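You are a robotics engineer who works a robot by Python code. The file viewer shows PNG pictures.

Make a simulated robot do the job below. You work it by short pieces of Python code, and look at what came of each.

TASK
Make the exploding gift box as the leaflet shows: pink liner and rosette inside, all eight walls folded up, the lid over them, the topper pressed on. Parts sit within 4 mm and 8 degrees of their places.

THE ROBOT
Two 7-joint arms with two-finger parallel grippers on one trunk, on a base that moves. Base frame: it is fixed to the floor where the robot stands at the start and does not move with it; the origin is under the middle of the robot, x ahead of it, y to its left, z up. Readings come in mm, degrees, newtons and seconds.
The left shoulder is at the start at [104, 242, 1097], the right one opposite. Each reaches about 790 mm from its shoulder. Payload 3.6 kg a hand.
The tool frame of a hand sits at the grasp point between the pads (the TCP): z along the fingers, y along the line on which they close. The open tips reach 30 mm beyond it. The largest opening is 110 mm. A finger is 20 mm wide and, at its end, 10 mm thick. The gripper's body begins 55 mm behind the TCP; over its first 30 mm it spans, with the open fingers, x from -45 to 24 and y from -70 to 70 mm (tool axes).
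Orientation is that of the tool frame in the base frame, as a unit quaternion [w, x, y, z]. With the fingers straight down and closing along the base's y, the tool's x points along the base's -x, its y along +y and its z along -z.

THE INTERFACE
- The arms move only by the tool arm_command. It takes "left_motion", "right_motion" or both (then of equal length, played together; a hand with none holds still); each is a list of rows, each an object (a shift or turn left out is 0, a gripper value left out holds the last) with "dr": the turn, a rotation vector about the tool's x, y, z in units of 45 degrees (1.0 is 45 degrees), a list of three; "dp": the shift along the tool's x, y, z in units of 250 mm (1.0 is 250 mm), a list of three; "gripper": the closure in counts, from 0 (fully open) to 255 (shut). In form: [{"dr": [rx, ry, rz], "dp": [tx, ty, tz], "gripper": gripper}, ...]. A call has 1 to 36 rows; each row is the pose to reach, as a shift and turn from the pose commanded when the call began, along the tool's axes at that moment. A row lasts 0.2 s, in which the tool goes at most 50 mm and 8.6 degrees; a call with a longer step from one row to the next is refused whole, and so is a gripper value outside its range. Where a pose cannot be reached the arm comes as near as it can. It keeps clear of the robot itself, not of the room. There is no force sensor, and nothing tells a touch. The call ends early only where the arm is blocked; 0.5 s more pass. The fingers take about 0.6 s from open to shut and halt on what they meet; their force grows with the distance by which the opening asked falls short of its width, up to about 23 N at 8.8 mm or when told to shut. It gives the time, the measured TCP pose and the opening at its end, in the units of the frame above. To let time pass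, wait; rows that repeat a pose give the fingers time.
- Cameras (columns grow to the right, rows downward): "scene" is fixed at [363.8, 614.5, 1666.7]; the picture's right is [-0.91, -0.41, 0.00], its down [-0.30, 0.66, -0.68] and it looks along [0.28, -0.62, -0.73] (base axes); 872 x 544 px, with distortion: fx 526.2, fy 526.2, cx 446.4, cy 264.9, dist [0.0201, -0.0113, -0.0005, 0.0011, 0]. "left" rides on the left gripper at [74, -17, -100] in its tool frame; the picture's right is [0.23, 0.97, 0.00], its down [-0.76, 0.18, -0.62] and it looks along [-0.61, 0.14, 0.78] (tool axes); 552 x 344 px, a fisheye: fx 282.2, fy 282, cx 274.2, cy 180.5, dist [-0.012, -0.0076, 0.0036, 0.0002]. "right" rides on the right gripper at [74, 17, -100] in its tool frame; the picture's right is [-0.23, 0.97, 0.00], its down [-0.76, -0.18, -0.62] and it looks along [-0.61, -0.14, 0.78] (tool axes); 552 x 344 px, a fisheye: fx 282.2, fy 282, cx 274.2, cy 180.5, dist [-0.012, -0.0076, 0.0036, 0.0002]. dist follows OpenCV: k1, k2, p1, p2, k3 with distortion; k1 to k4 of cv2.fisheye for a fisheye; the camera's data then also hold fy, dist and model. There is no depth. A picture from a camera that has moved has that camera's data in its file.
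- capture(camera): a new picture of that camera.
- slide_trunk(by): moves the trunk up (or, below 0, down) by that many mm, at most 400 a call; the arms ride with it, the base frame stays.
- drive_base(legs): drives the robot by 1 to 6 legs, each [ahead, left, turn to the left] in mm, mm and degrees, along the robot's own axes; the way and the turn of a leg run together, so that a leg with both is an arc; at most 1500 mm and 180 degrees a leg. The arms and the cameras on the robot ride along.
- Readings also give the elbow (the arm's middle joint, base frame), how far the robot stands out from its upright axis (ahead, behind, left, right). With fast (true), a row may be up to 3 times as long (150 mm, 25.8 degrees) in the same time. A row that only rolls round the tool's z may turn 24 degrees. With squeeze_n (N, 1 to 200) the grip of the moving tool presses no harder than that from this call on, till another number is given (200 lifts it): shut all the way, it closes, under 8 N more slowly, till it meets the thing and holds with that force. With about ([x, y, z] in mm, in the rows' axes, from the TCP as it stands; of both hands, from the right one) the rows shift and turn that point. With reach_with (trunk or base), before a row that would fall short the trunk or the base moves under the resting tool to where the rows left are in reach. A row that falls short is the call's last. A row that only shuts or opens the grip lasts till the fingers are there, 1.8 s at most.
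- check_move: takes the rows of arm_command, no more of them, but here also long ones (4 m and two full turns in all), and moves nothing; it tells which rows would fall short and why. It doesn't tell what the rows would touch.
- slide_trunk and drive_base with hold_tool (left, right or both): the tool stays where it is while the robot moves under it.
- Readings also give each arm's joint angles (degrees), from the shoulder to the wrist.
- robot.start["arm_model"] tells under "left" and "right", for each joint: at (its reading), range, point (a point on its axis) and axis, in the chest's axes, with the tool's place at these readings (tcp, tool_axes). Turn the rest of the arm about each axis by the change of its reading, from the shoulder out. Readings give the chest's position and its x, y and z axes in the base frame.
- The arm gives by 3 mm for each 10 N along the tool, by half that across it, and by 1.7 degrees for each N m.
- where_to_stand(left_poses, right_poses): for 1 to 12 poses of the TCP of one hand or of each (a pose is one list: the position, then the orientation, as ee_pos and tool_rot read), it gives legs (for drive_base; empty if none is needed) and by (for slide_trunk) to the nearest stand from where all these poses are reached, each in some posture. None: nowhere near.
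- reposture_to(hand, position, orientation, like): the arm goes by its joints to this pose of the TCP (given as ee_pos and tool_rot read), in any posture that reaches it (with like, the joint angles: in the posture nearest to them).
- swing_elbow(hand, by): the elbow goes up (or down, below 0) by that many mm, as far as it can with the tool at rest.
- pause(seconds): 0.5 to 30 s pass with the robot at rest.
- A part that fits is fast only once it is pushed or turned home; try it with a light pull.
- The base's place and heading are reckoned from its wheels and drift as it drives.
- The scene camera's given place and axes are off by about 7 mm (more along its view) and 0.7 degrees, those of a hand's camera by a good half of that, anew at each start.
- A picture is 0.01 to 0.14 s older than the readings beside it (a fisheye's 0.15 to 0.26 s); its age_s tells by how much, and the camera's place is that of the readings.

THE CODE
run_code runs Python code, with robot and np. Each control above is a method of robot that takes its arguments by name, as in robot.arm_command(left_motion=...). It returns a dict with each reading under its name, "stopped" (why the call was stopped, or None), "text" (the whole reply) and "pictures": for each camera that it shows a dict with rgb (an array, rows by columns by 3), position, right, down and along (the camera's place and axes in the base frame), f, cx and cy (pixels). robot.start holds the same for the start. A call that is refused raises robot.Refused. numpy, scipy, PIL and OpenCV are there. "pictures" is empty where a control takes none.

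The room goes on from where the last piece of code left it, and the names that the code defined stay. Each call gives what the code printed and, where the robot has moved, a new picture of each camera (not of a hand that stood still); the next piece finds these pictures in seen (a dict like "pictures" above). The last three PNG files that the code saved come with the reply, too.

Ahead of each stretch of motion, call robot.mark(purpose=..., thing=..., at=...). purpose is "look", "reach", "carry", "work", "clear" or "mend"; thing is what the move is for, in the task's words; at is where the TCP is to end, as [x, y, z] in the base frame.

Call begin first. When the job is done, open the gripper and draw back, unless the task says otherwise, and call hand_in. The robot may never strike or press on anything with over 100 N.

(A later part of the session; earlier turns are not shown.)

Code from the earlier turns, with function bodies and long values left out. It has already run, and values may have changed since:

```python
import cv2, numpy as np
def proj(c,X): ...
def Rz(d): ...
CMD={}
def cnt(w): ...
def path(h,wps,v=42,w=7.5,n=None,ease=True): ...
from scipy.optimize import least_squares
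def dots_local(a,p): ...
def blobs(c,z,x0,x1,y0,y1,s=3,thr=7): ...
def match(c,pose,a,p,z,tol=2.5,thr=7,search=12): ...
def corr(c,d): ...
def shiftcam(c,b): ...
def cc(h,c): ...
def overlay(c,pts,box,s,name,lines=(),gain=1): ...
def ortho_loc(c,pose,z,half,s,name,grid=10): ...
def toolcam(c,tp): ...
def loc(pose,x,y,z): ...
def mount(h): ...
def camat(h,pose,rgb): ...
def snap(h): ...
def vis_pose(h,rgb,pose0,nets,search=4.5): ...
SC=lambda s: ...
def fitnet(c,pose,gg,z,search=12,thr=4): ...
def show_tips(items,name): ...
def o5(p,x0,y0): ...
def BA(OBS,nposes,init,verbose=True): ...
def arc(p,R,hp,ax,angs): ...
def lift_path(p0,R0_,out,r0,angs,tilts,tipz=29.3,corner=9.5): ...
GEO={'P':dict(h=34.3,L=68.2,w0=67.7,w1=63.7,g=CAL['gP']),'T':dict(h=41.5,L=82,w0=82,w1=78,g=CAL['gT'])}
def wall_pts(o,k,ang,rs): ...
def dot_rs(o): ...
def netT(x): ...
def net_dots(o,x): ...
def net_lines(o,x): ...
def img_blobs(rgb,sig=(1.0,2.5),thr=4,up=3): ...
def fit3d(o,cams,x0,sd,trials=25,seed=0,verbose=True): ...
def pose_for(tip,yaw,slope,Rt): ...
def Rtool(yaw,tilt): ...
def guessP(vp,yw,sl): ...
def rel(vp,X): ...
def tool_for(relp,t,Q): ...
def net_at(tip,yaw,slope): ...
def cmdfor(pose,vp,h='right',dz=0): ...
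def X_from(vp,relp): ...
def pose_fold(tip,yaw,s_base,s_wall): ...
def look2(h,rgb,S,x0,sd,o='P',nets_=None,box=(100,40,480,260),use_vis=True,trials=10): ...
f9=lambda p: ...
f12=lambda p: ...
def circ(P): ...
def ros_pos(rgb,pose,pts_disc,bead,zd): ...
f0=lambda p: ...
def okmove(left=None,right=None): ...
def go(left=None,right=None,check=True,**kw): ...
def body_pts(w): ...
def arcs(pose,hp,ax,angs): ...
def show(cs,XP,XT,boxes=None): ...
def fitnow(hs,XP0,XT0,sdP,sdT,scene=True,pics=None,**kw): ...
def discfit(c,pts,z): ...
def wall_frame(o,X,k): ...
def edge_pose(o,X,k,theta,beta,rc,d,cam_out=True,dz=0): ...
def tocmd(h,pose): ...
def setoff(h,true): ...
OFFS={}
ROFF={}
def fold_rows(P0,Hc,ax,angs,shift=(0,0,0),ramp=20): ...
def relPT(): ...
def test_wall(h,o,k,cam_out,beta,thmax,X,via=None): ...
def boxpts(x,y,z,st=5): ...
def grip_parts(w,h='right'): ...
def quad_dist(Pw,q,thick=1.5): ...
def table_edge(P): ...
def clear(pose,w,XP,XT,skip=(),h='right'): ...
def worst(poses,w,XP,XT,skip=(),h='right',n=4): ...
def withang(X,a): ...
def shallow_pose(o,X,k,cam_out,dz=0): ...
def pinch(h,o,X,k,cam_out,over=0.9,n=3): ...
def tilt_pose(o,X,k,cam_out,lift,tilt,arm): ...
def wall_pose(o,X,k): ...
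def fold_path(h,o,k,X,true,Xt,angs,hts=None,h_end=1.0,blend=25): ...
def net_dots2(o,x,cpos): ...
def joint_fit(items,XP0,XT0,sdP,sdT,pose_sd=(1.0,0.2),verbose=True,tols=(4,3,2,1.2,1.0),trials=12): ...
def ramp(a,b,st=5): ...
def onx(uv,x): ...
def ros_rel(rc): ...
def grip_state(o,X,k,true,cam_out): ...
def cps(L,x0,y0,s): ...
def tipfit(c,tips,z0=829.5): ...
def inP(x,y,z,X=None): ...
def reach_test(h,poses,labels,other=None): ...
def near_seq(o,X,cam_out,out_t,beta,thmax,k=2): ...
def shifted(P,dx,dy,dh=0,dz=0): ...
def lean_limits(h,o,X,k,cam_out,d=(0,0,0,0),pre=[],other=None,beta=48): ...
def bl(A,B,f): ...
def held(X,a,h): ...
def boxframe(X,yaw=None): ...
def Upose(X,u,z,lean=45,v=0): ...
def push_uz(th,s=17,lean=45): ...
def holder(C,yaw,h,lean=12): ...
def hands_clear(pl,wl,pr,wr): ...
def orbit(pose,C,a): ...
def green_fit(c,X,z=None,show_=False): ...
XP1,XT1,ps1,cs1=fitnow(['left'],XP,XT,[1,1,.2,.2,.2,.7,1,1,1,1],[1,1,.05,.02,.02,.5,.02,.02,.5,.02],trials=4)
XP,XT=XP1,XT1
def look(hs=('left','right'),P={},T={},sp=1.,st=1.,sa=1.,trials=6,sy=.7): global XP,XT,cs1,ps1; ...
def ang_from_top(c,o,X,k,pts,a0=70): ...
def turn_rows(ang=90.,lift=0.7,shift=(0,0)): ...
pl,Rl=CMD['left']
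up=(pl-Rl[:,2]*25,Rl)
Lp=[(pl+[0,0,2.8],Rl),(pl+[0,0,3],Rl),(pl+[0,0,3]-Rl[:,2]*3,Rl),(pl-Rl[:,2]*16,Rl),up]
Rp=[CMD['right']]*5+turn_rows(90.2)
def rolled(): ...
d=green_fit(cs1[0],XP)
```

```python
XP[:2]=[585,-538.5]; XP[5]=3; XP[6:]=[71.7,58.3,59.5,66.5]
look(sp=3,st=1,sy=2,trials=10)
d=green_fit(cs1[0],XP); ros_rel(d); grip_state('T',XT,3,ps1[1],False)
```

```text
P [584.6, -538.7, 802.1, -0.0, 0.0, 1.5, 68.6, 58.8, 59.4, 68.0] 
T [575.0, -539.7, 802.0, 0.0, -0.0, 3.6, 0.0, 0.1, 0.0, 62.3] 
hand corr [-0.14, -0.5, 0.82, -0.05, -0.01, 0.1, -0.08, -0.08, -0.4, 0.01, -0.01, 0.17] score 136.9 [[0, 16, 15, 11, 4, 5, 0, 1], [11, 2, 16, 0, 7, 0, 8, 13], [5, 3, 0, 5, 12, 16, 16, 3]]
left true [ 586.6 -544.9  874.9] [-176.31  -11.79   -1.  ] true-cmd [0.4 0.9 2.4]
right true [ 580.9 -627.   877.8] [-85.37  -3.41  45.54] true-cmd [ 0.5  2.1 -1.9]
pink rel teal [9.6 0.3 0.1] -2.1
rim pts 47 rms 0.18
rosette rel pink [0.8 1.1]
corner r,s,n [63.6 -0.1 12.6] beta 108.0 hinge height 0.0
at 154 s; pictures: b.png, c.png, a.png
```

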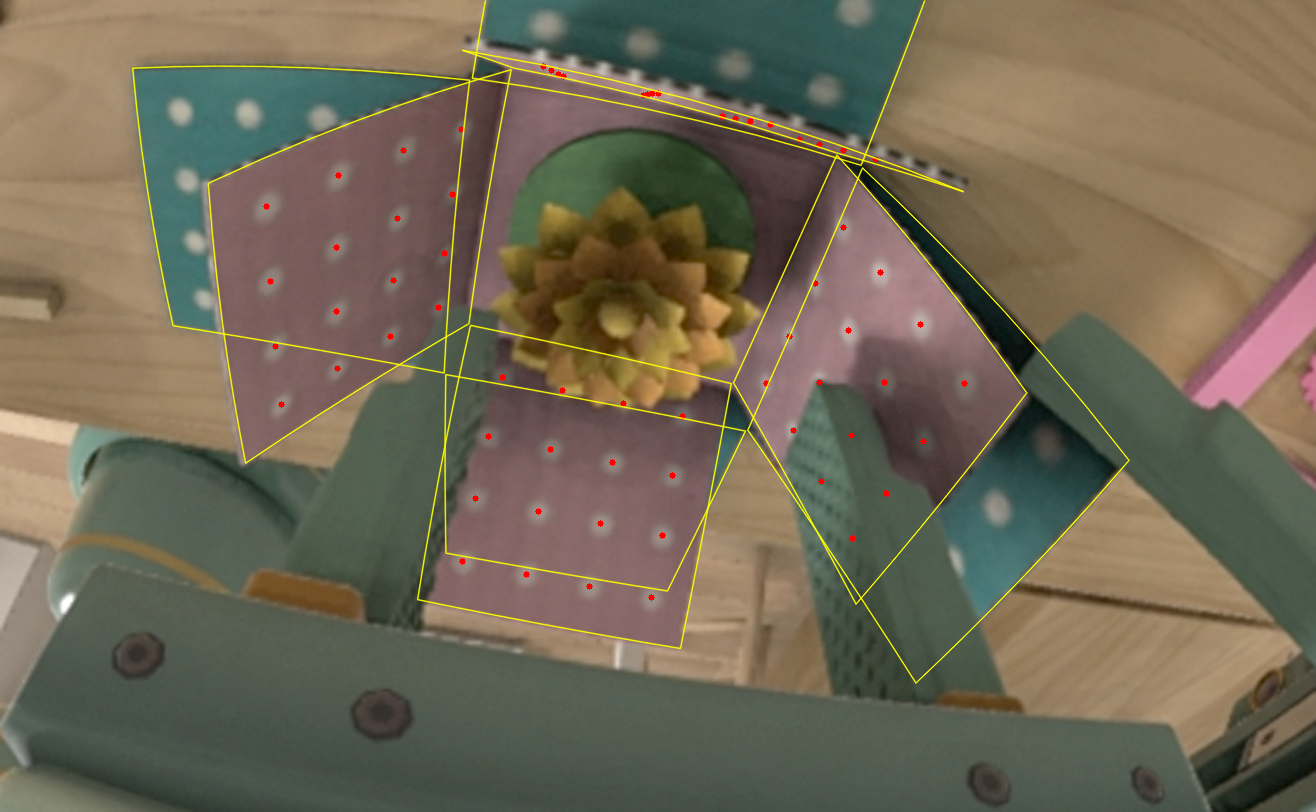

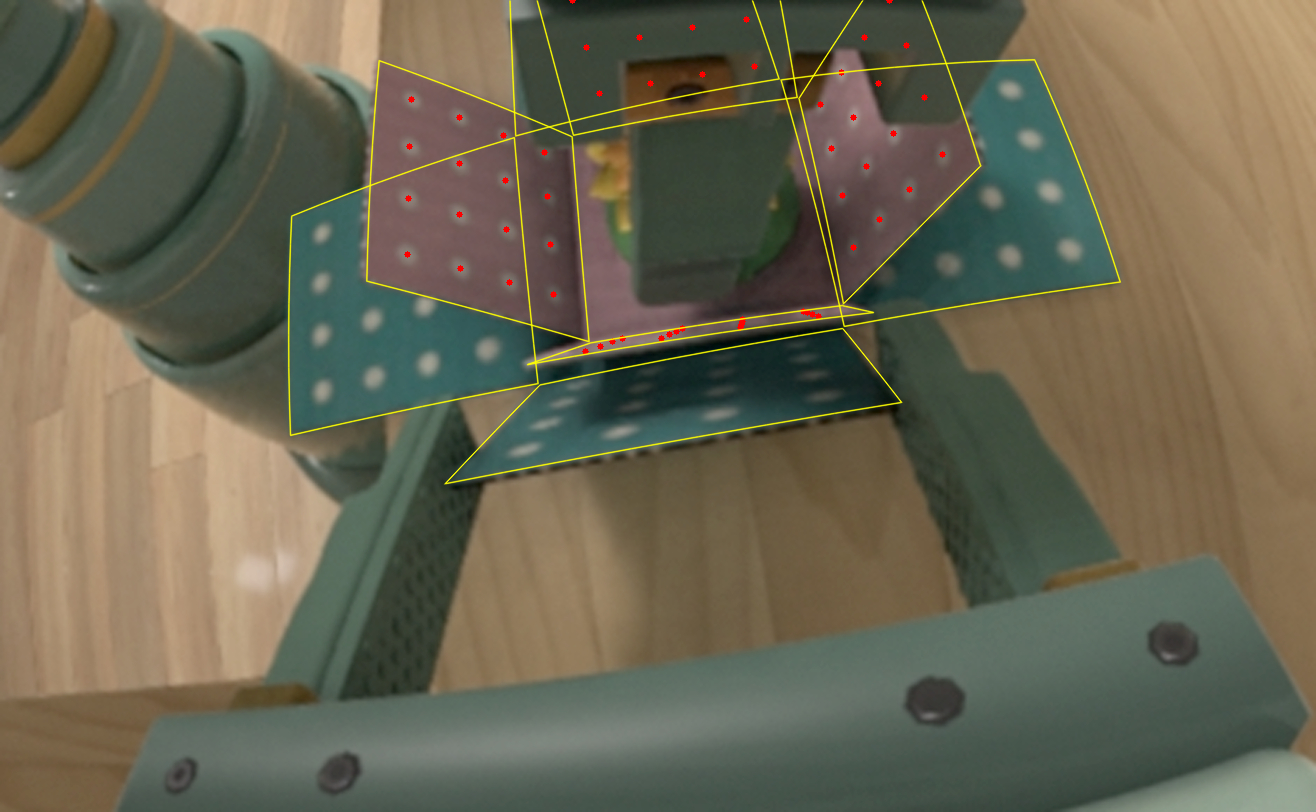

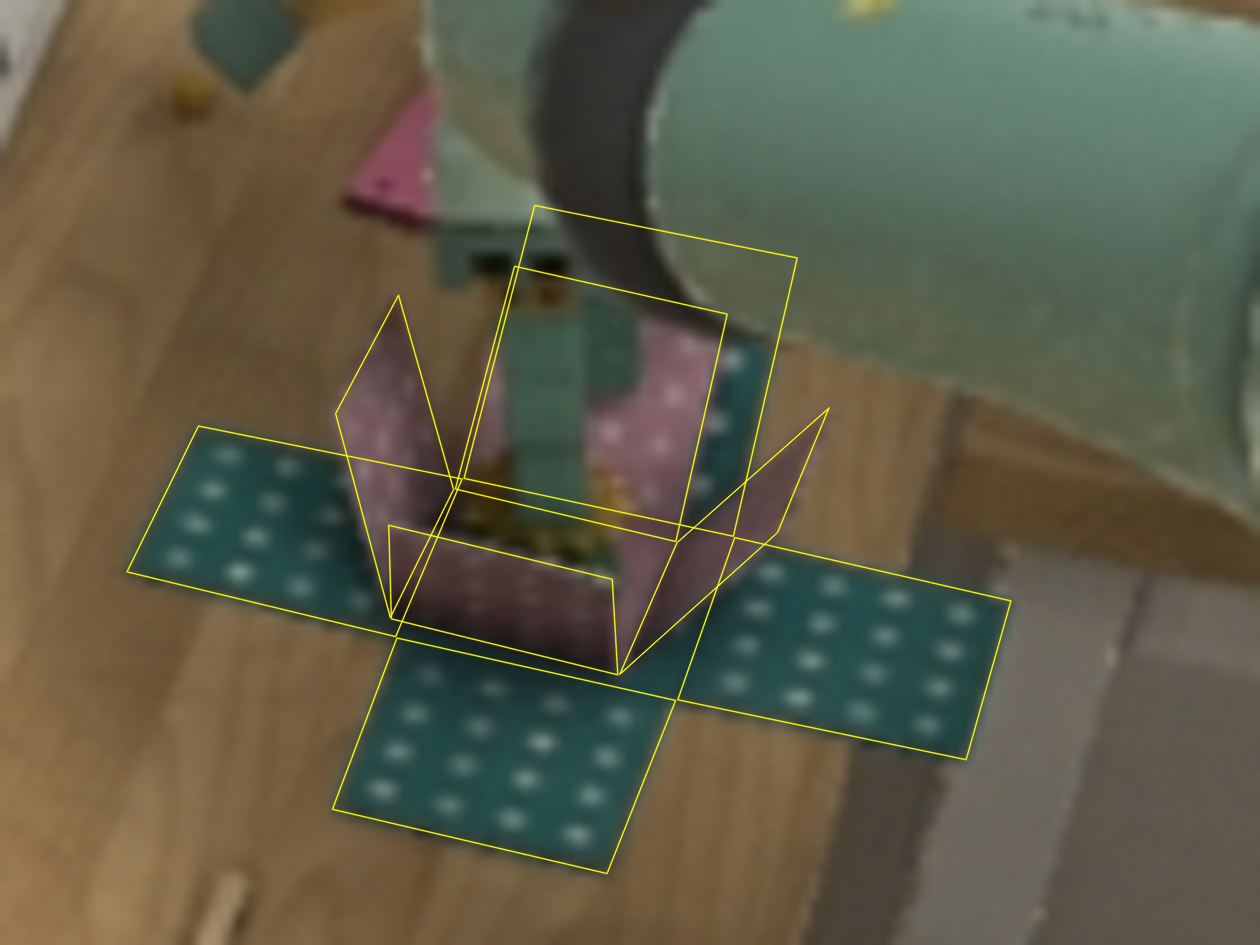

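```python
setoff('left',ps1[0]); setoff('right',ps1[1]); OFFS['left']=np.array([-0.4,0.9,2.6])
yw=XT[5]; ex,ey=Rz(yw)[:,0],Rz(yw)[:,1]; rosw=d.copy()
H1=holder(rosw,yw,21.5); H0_=(H1[0]-H1[1][:,2]*16,H1[1])
Lp=[tocmd('left',p) for p in [((H0_[0]+ps1[0][0])/2+[0,0,1],H1[1]),H0_,(H1[0]-H1[1][:,2]*8,H1[1]),(H1[0]-H1[1][:,2]*2,H1[1]),H1,H1,H1,H1]]
print(worst([H0_,H1],57.5,XP,XT,h='left'),hands_clear(H1,57,ps1[1],78))
robot.mark(purpose='mend',thing='pink liner',at=[float(x) for x in H1[0]-ex*10])
r=go(left=Lp,gl=[None]*5+[cnt(40)]*3,squeeze_n=12,quiet=True)
p0,R0_=CMD['left']
Lp=[(p0+ex*a+ey*b+[0,0,c],R0_) for a,b,c in [(-1,.5,1.1),(-5,2,1.1),(-9,3,1.1),(-12.5,3,1.1),(-15.5,3,1.1),(-17.7,3,1.1),(-18.7,3,1.1),(-18.7,3,1.1)]]
r=go(left=Lp)
```

```text
off left [0.4 0.9 2.4] [-0.38  0.09  0.  ]
off right [ 0.5  2.1 -1.9] [ 0.36 -0.04 -0.22]
[('finger-ros', (0.7, 1)), ('finger-P3', (4.9, 1)), ('finger-P1', (5.7, 1)), ('finger-T3', (13.3, 1))] [('Lfinger-Rfinger', 18.0), ('Lbody-Rfinger', 20.4), ('Lbody-Rcam', 40.1)]
left t 158.1 pos [ 572.2 -536.7  853.3] err [ 0.2 -0.3  1.1] rot err [-0.3  0.   0.1] w 50.6 q [66.6, -15.5, -79.5, 40.9, -141.1, 99.8, 46.1] elb [512.5, -268.5, 1109.2]
at 158 s; pictures: scene, left
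```

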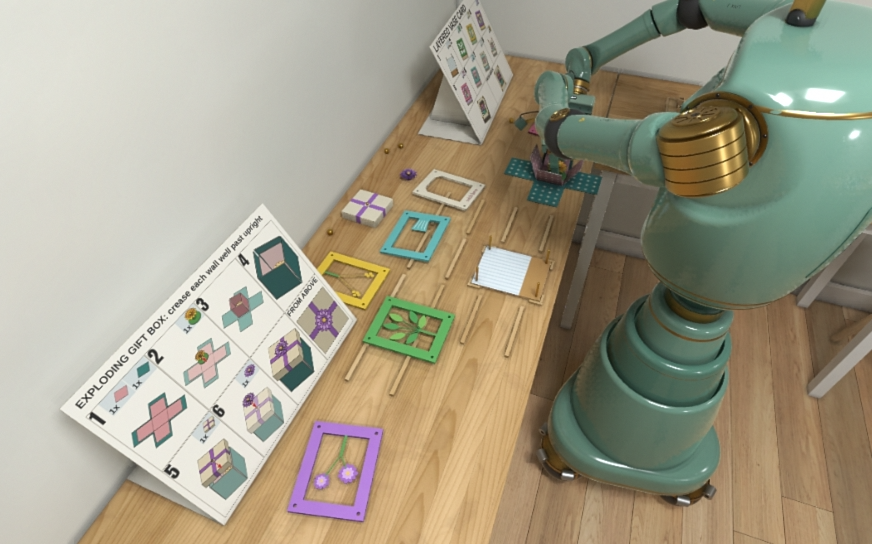

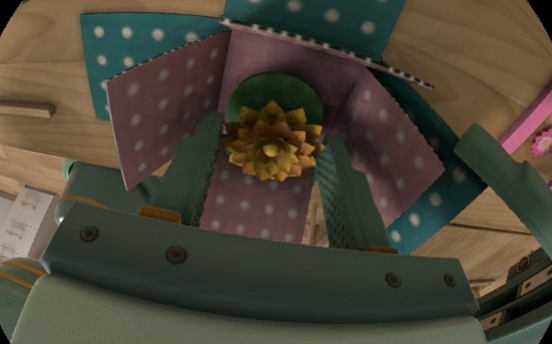

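```python
XP[:2]=XT[:2]+[0.5,0]; XP[5]=2.5
look(sp=2,st=1,sy=1.5,trials=8)
d=green_fit(cs1[0],XP); ros_rel(d)
```

```text
P [577.1, -538.0, 801.9, 0.0, -0.0, 2.2, 67.8, 59.1, 59.4, 68.8] 
T [575.4, -539.0, 802.0, 0.0, -0.0, 3.5, 0.0, 0.1, 0.0, 61.7] 
hand corr [-0.94, -0.28, 0.93, 0.06, 0.08, 0.1, 0.17, -0.21, -0.26, -0.02, -0.0, 0.14] score 118.8 [[0, 16, 12, 11, 0, 4, 0, 2], [9, 0, 12, 0, 11, 0, 8, 12], [4, 2, 0, 2, 13, 16, 15, 1]]
left true [ 571.8 -535.8  854.2] [-176.22  -12.     -0.69] true-cmd [-0.3  0.6  2.1]
right true [ 581.4 -627.   877.7] [-85.41  -3.39  45.51] true-cmd [ 0.9  2.1 -2. ]
pink rel teal [ 1.8  1.  -0.1] -1.3
rim pts 53 rms 0.38
rosette rel pink [-10.4   1.9]
at 158 s; pictures: b.png, c.png, a.png
```

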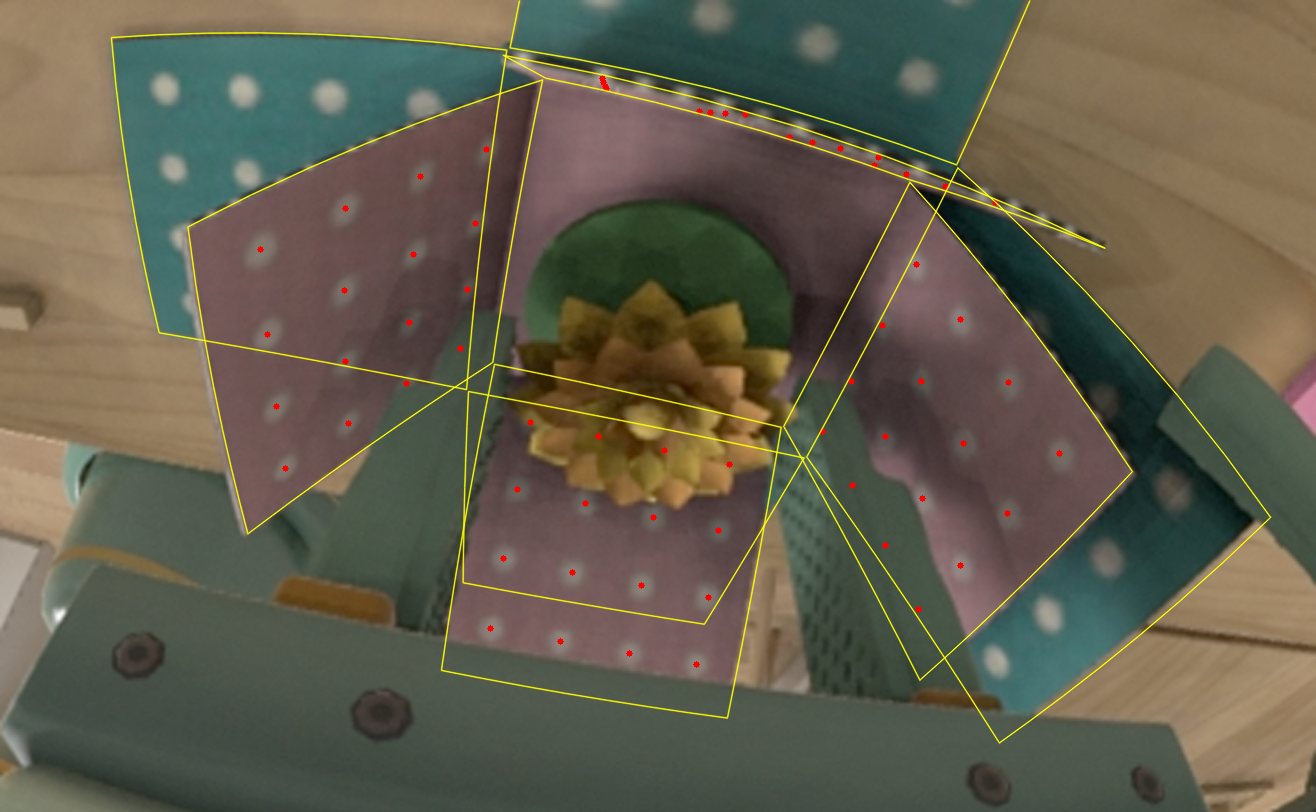

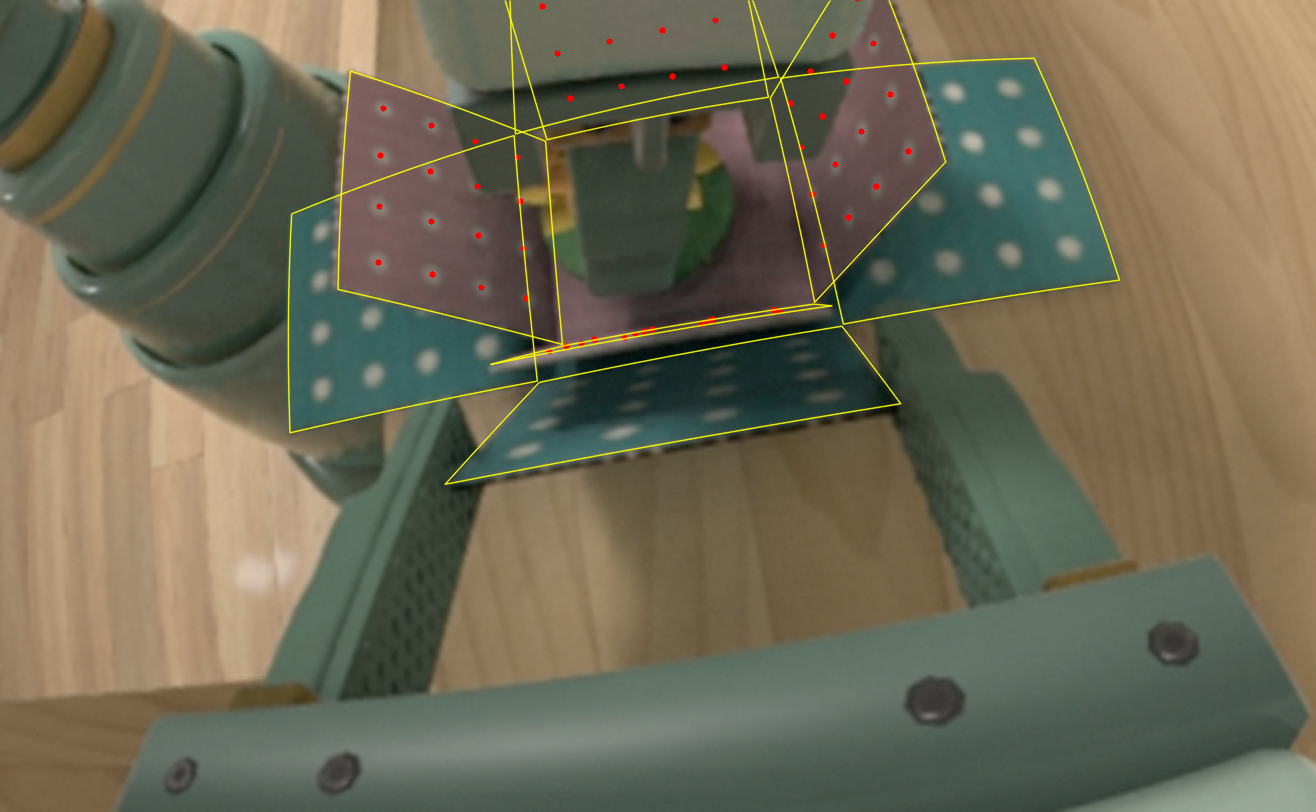

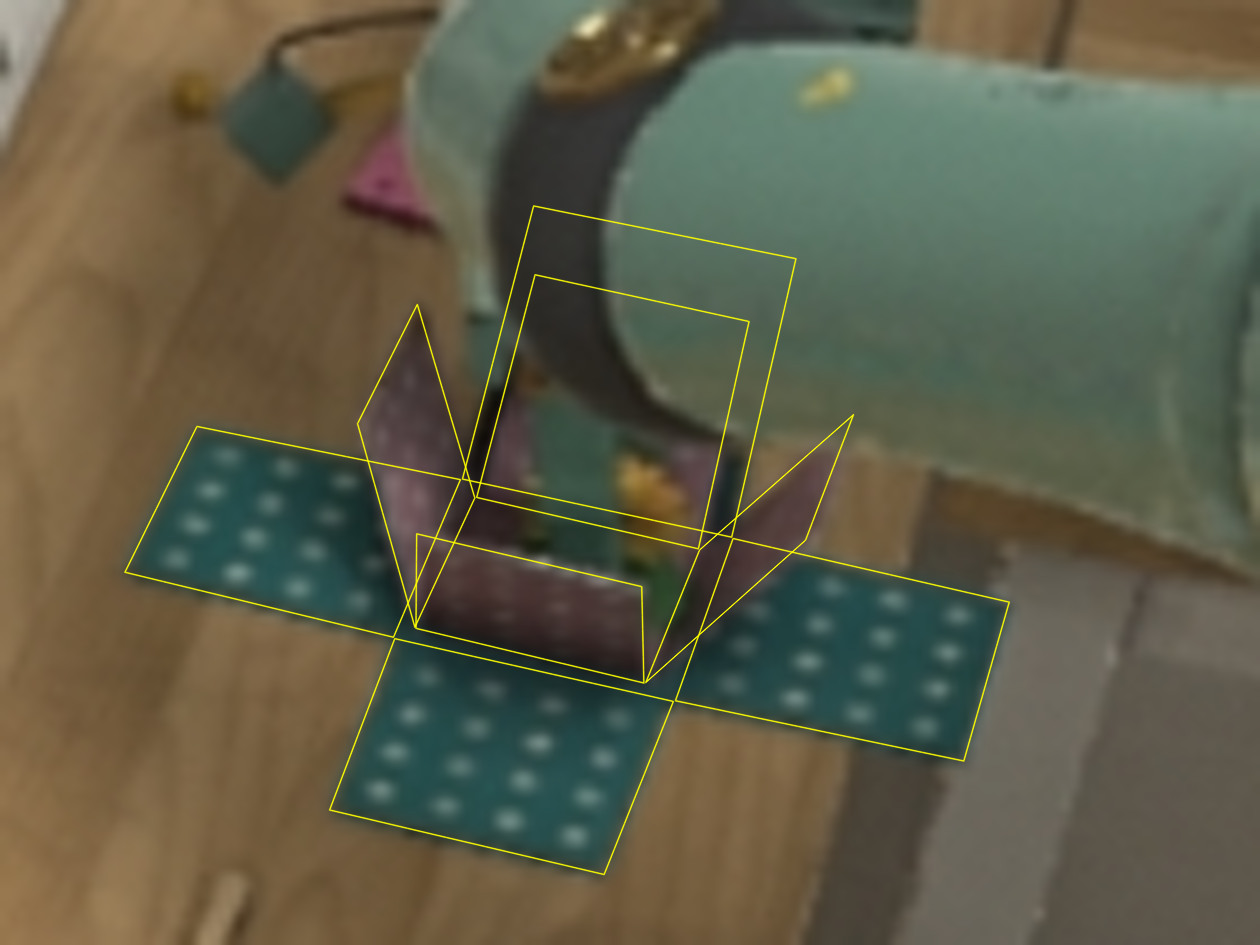

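```python
p0,R0_=CMD['left']
Lp=[(p0+ex*a+ey*b+[0,0,c],R0_) for a,b,c in [(-1.2,-.5,0),(-1.7,-.8,0),(1,-1.2,0.4),(6,-2.2,0.4),(8.6,-2.9,0.4),(8.6,-2.9,-0.3),(8.6,-2.9,-2.2),(8.6,-2.9,-4.1)]]
def return_rows():
    C,Q,yaw=boxframe(XT); p,R=CMD['right']
    W=[(p-R[:,2]*33,R)]+[tocmd('right',orbit(Upose(XT,-rho,z),XT,a)) for a,rho,z in [(75,97,88),(60,108,80),(45,117,70),(30,126,56),(15,136,38),(2,143,12)]]+[tocmd('right',Upose(XT,-115,-18))]
    return path('right',W,v=24,w=7)
OFFS['right']=np.array([0.7,3.2,-1.0]); ROFF['right']=np.array([0.1,0.1,-0.3])
Rr=return_rows(); Rp=[CMD['right']]*8+Rr; print(len(Rr))
Xt=XT.copy(); Xt[9]=69
print(worst([(p[0]+OFFS['right'],p[1]) for p in Rr[2:]],70,XP,Xt))
robot.mark(purpose='reach',thing='second teal wall',at=[float(x) for x in Rp[-1][0]])
r=go(left=Lp,right=Rp,gr=[None]*6+[cnt(92)]*6+[cnt(50)],squeeze_n=16)
```

```text
18
[('finger-table', (16.7, 15)), ('finger-T3', (17.4, 0)), ('finger-P3', (37.8, 0)), ('finger-P2', (48.3, 5))]
left t 163.8 pos [ 580.8 -539.1  851.5] err [ 0.  -0.4  3.4] rot err [-0.2  0.   0. ] w 50.5 q [67.4, -18.6, -79.0, 32.9, -139.8, 98.3, 42.2] elb [503.3, -280.7, 1112.4]
right t 163.8 pos [ 434.6 -547.4  797.3] err [ 2.   3.6 -1.7] rot err [ 0.2 -0.2 -0.3] w 50.2 q [53.7, 48.2, -117.4, 120.9, -2.9, -71.7, -60.6] elb [231.8, -796.0, 1080.0]
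at 164 s; pictures: scene, right, left
```

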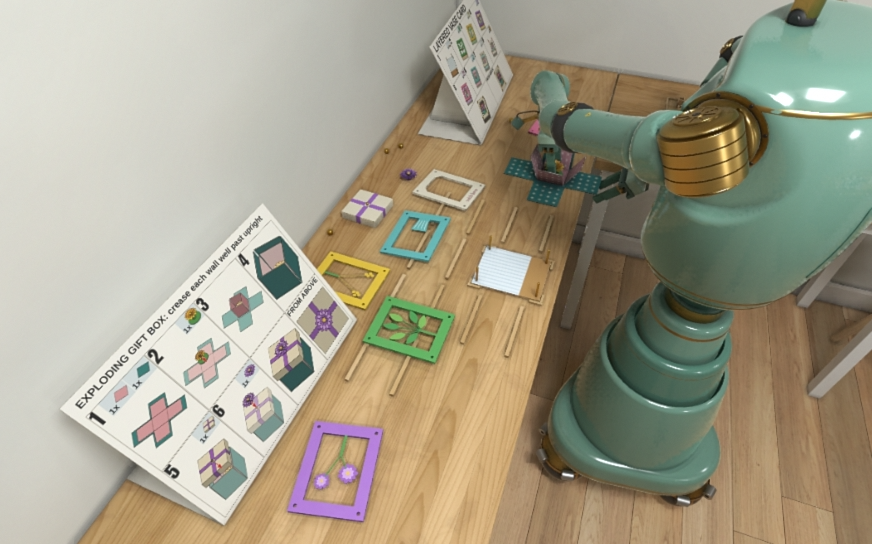

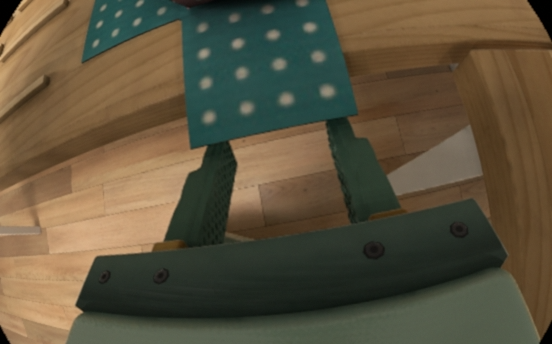

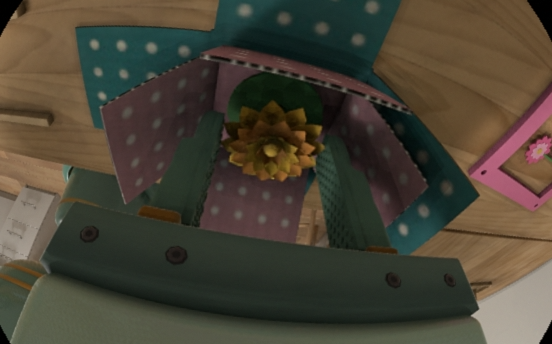

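```python
XP[:2]=XT[:2]+[0,0.3]
look(T={3:68},sp=1.5,st=1,sy=1,trials=6)
d=green_fit(cs1[0],XP); ros_rel(d)
```

```text
P [575.6, -538.5, 801.4, 0.4, -0.1, 2.9, 67.8, 58.8, 59.3, 68.6] 
T [575.8, -539.4, 802.0, -0.0, -0.0, 3.5, 0.0, 0.1, 0.0, 69.4] 
hand corr [-0.86, -0.76, 0.52, 0.16, 0.05, 0.34, -0.09, -2.12, -0.35, -0.12, 0.04, 0.26] score 89.5 [[0, 14, 10, 8, 3, 6, 0, 2], [0, 0, 0, 0, 0, 8, 12, 0], [2, 1, 0, 1, 14, 16, 15, 0]]
left true [ 580.4 -538.7  852. ] [-175.99  -11.98   -0.52] true-cmd [-0.3  0.1  4. ]
right true [ 433.8 -548.7  797.9] [-176.25   45.11    2.6 ] true-cmd [ 1.2  2.3 -1. ]
pink rel teal [-0.1  0.9 -0.7] -0.6
rim pts 45 rms 0.42
rosette rel pink [-0.3 -0.5]
at 164 s; pictures: b.png, c.png, a.png
```

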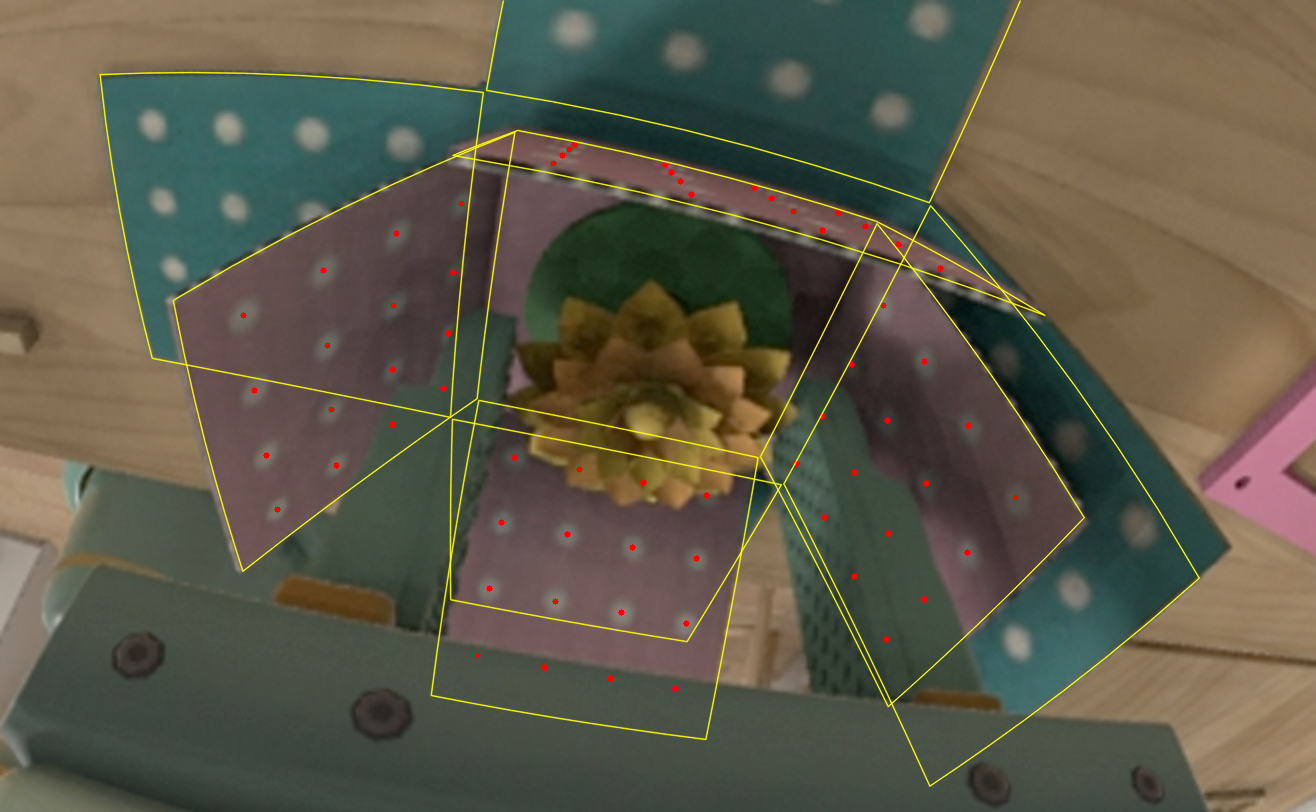

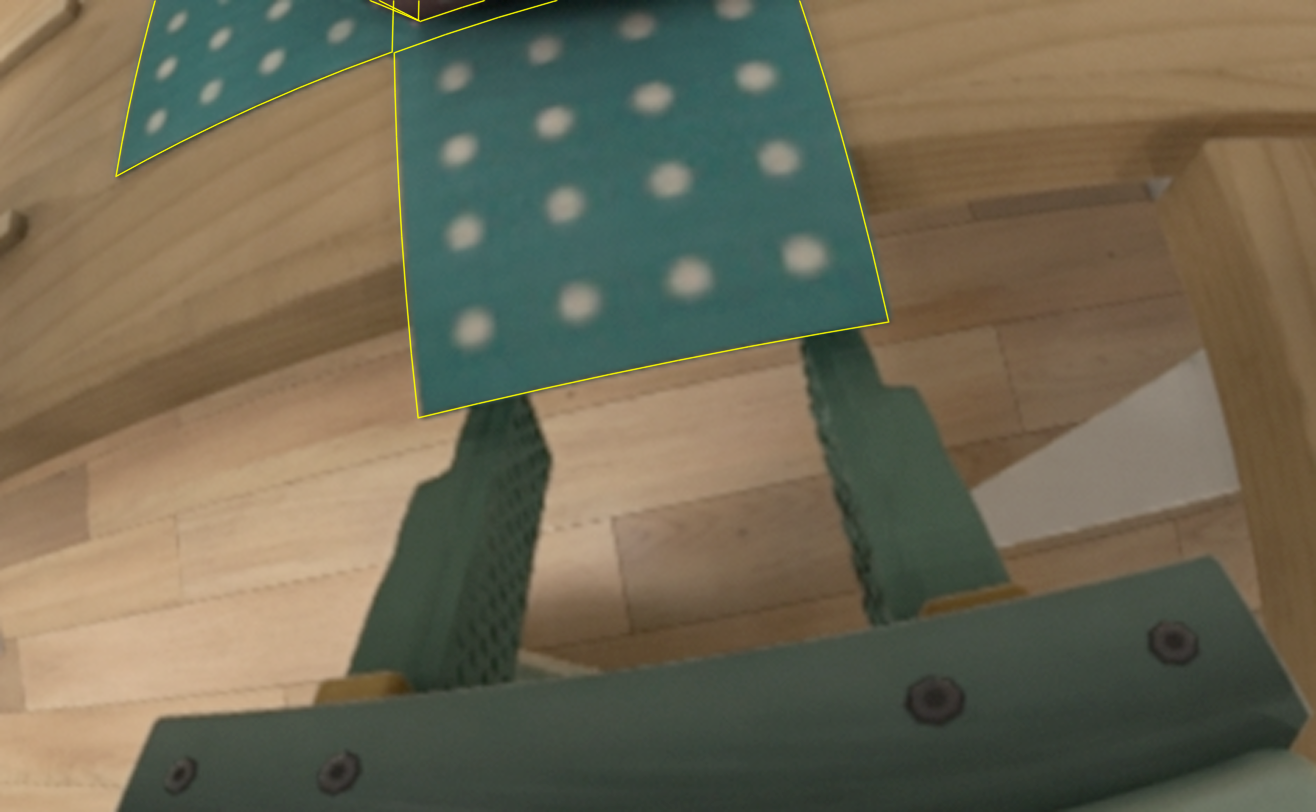

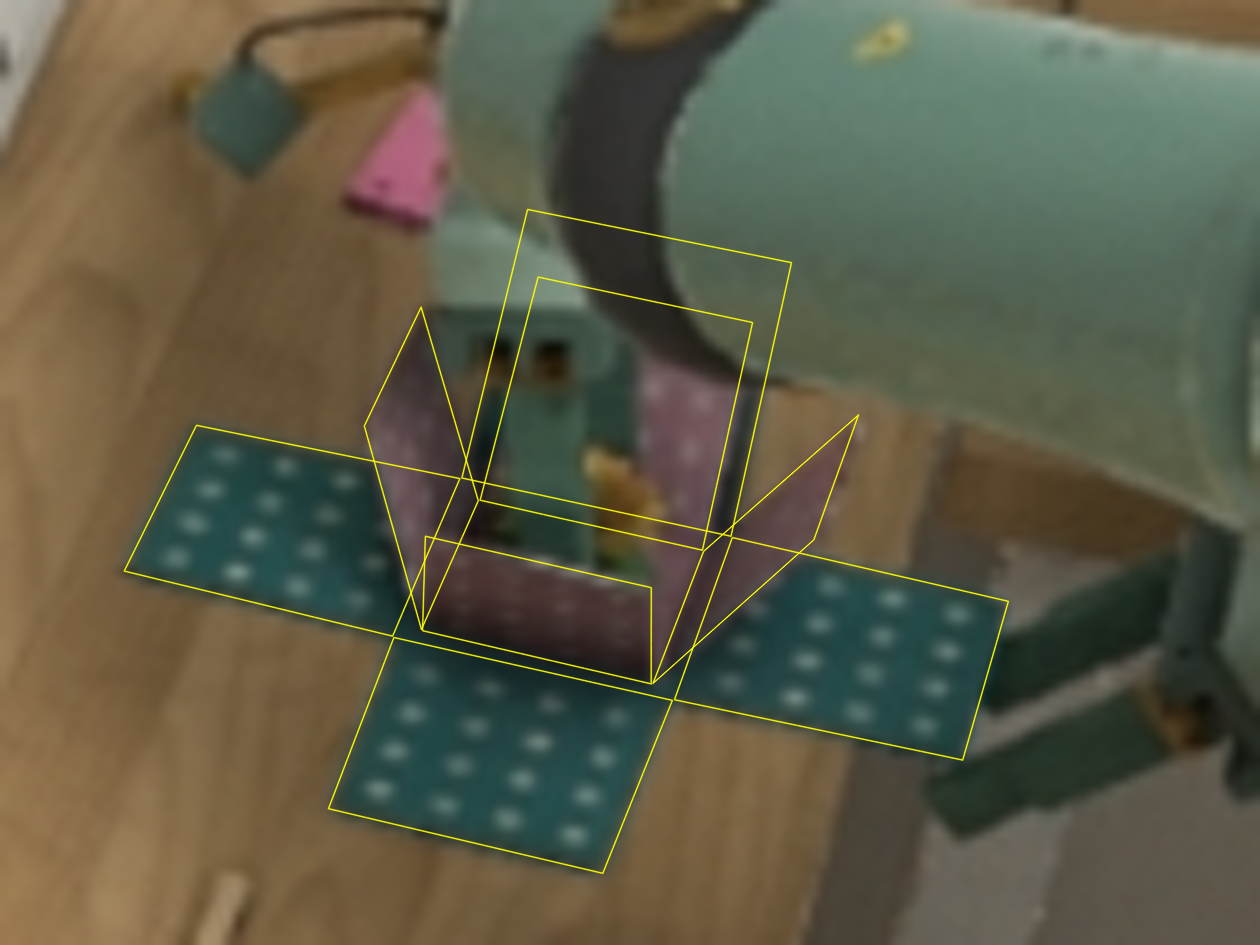

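```python
ang_from_top(cs1[0],'T',XT,3,cps([(1228,548),(1160,608),(1080,670)],40,0,2.8),65)
XT[9]=64
look(T={3:64},sp=1,st=1,sy=1,trials=6)
```

```text
T 3 [71.7] [ 0.5  0.2 -0.9]
P [575.6, -538.5, 802.2, -0.0, -0.1, 3.0, 67.4, 58.7, 58.7, 68.3] 
T [575.8, -539.4, 802.0, 0.0, -0.0, 3.5, 0.0, 0.1, 0.0, 60.6] 
hand corr [-0.68, -0.34, 1.49, -0.26, -0.0, 0.42, -0.19, -1.69, -0.39, -0.15, 0.04, 0.12] score 89.8 [[0, 14, 10, 8, 3, 6, 0, 2], [0, 0, 0, 0, 0, 8, 10, 0], [3, 1, 1, 3, 14, 16, 15, 0]]
left true [ 580.6 -538.2  853. ] [-175.91  -11.92   -0.95] true-cmd [-0.2  0.5  4.9]
right true [ 433.7 -548.3  797.9] [-176.39   45.13    2.48] true-cmd [ 1.1  2.7 -1.1]
pink rel teal [-0.1  0.9  0.1] -0.4
at 164 s; pictures: b.png, c.png, a.png
```

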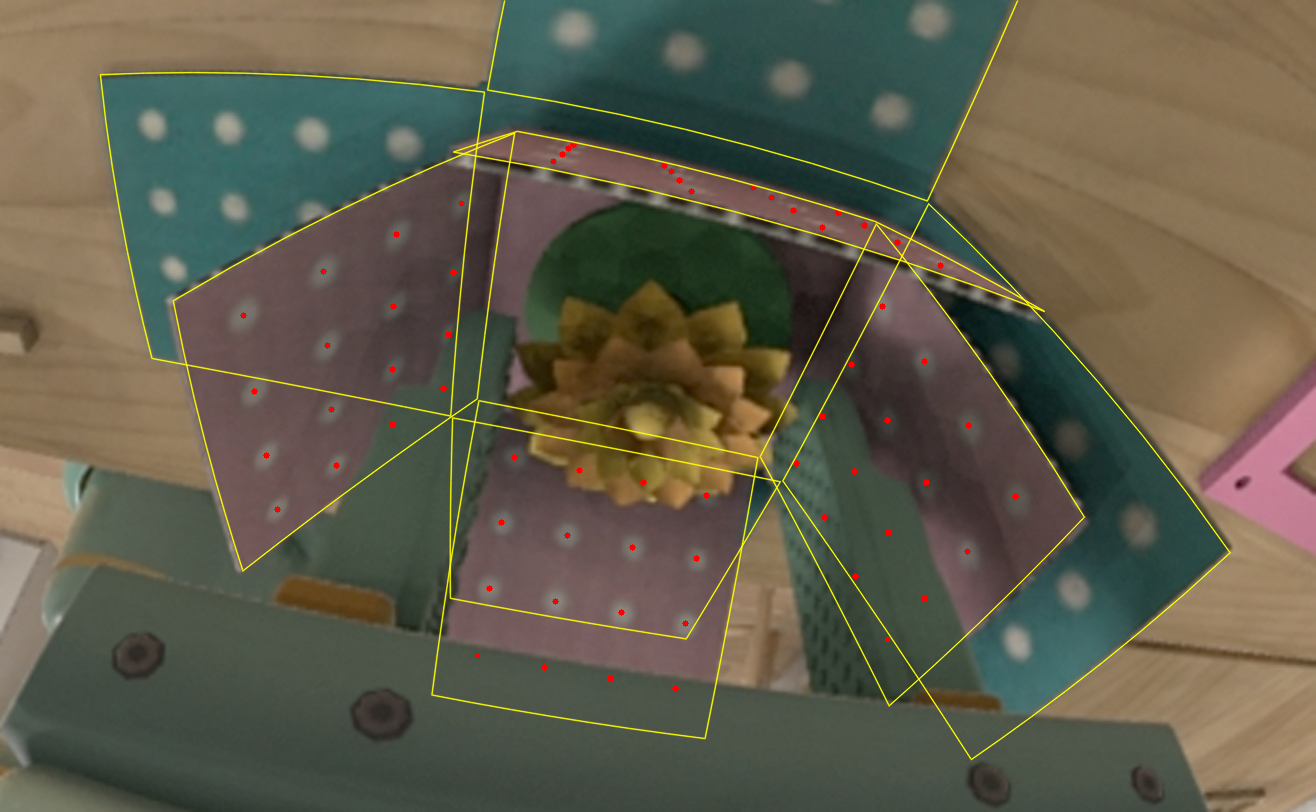

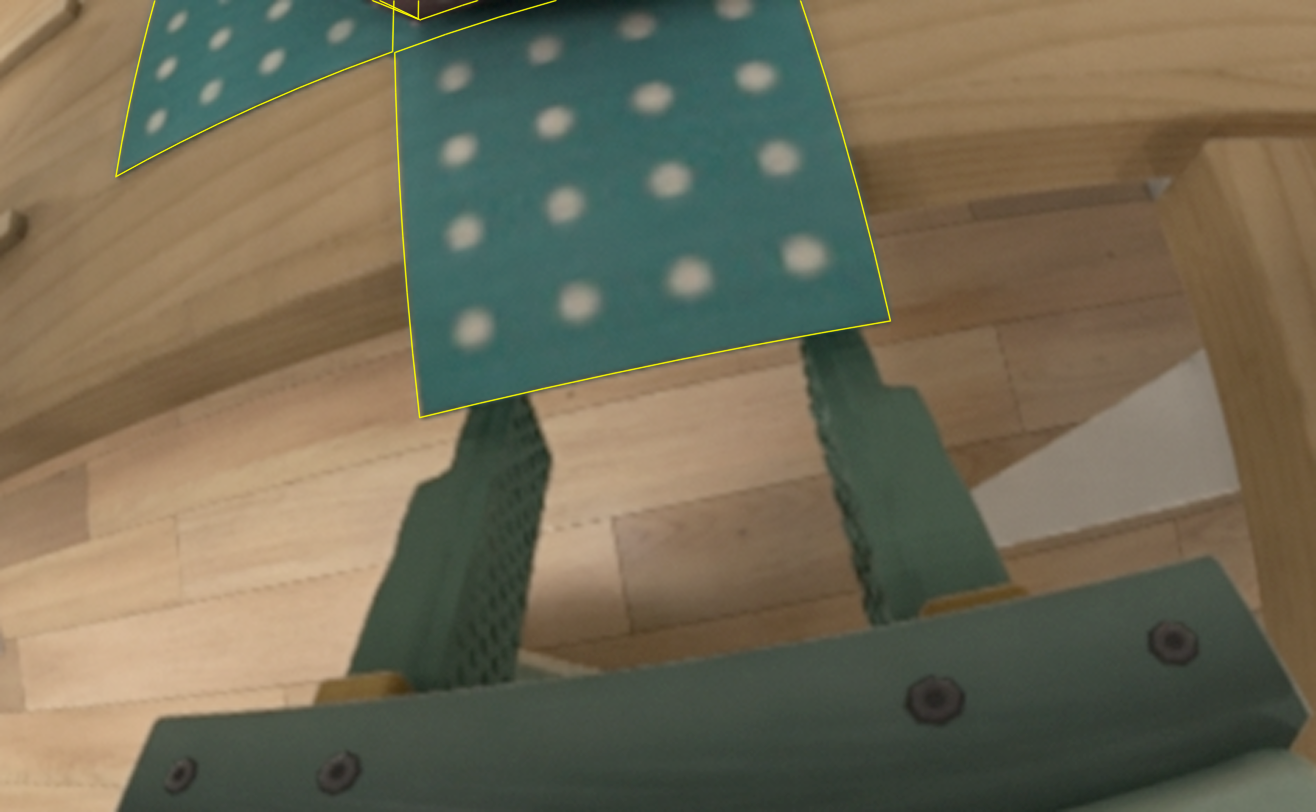

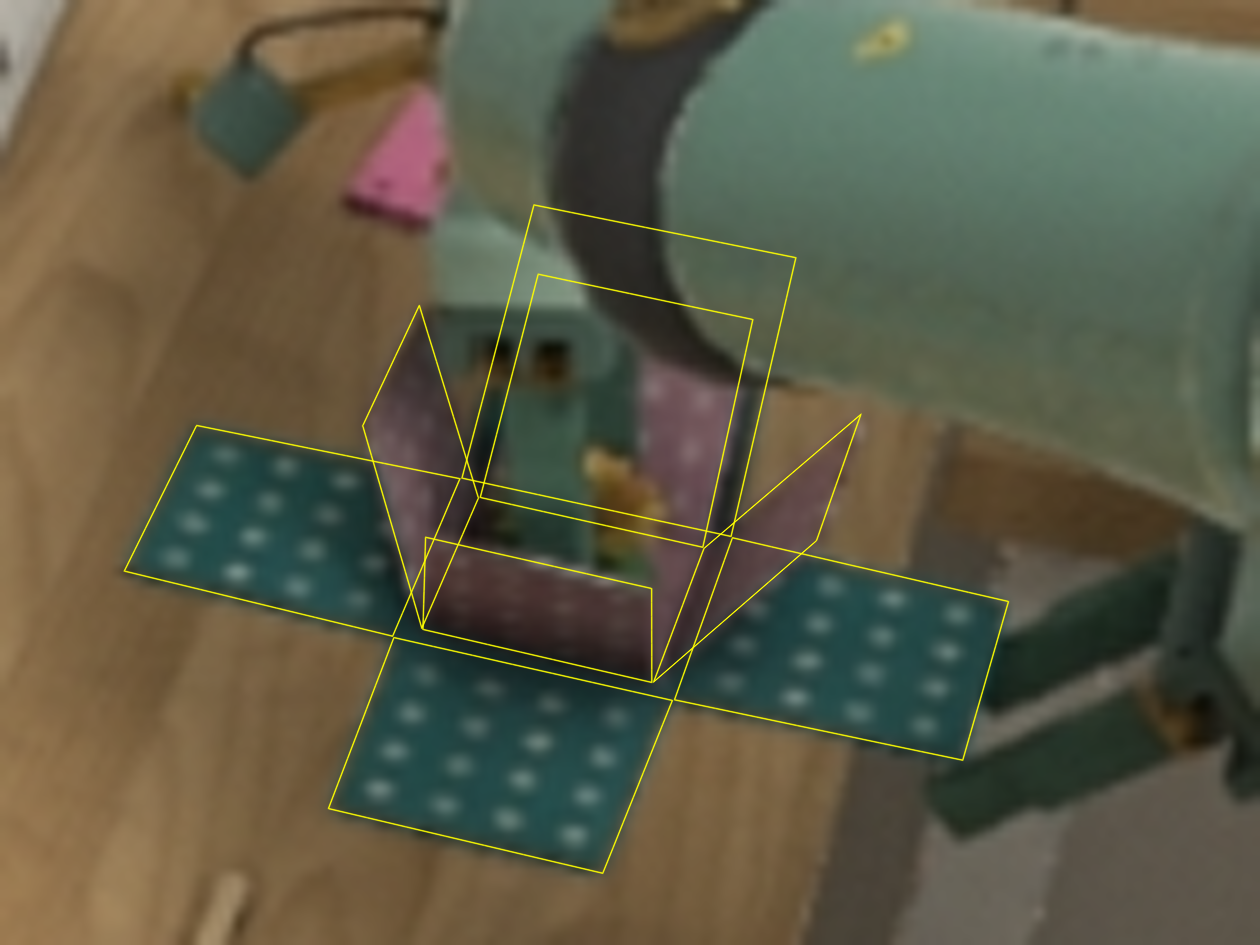

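```python
OFFS['right']=np.array([0.9,3.0,-1.0])
angs=ramp(-2,105.5,7)
PU=[Upose(XT,*push_uz(t)) for t in angs]
p0,R0_=CMD['left']
robot.mark(purpose='work',thing='second teal wall',at=[float(x) for x in PU[-1][0]])
r=go(left=[(p0+[0,0,-1.0],R0_)],right=[tocmd('right',p) for p in PU]); print(len(PU))
```

```text
left t 167.7 pos [ 580.7 -539.1  851.4] err [-0.1 -0.4  4.3] rot err [-0.2  0.   0. ] w 50.5 q [67.4, -18.5, -79.1, 33.1, -139.9, 98.3, 42.3] elb [503.1, -279.4, 1111.9]
right t 167.7 pos [ 524.5 -544.7  876.7] err [ 1.8  0.8 -2.4] rot err [ 0.2 -0.2 -0.1] w 50.3 q [67.3, 45.2, -109.5, 124.0, 20.6, -71.9, -72.0] elb [283.2, -795.3, 1121.8]
18
at 168 s; pictures: scene, right
```

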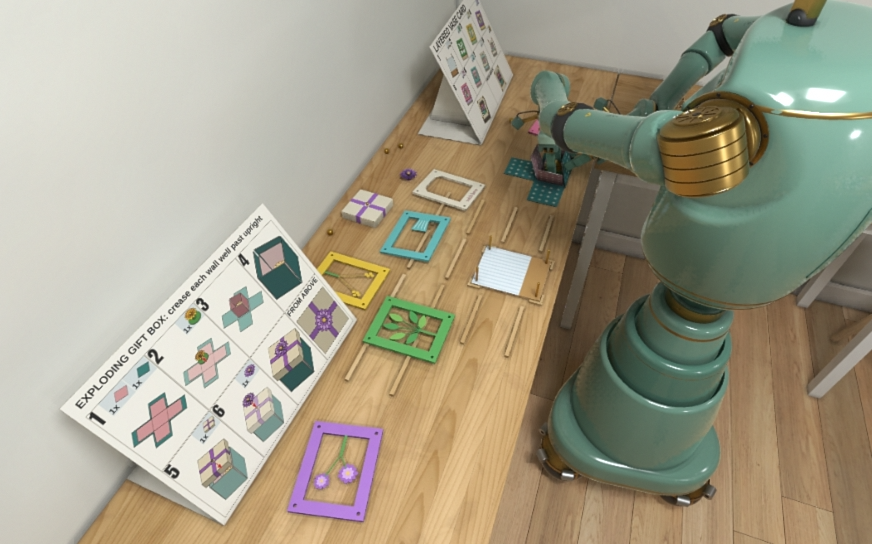

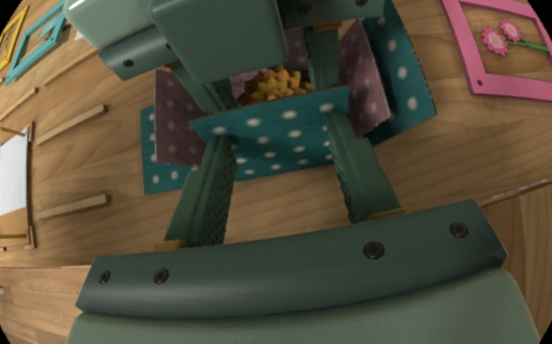

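```python
look(P={2:103},T={2:107},trials=4)
d=green_fit(cs1[0],XP); ros_rel(d)
```

```text
P [575.3, -538.6, 801.9, 0.1, 0.1, 2.8, 67.2, 58.6, 102.5, 68.3] 
T [575.9, -539.4, 802.0, 0.0, -0.0, 3.6, 0.0, 0.1, 105.1, 61.5] 
hand corr [-0.66, -0.49, 1.33, -0.18, 0.13, 0.16, -1.97, 0.52, 0.1, -0.19, 0.01, 0.09] score 88.5 [[0, 14, 13, 8, 2, 6, 0, 2], [2, 6, 0, 7, 0, 4, 12, 3], [3, 1, 0, 0, 14, 16, 3, 0]]
left true [ 580.5 -538.4  852.7] [-176.17  -12.06   -0.82] true-cmd [-0.3  0.3  5.7]
right true [ 521.8 -543.4  877.8] [-176.27   45.15    2.58] true-cmd [-0.8  2.2 -1.3]
pink rel teal [-0.6  0.9 -0.1] -0.8
rim pts 46 rms 0.4
rosette rel pink [-0.  -0.4]
at 168 s; pictures: b.png, c.png, a.png
```

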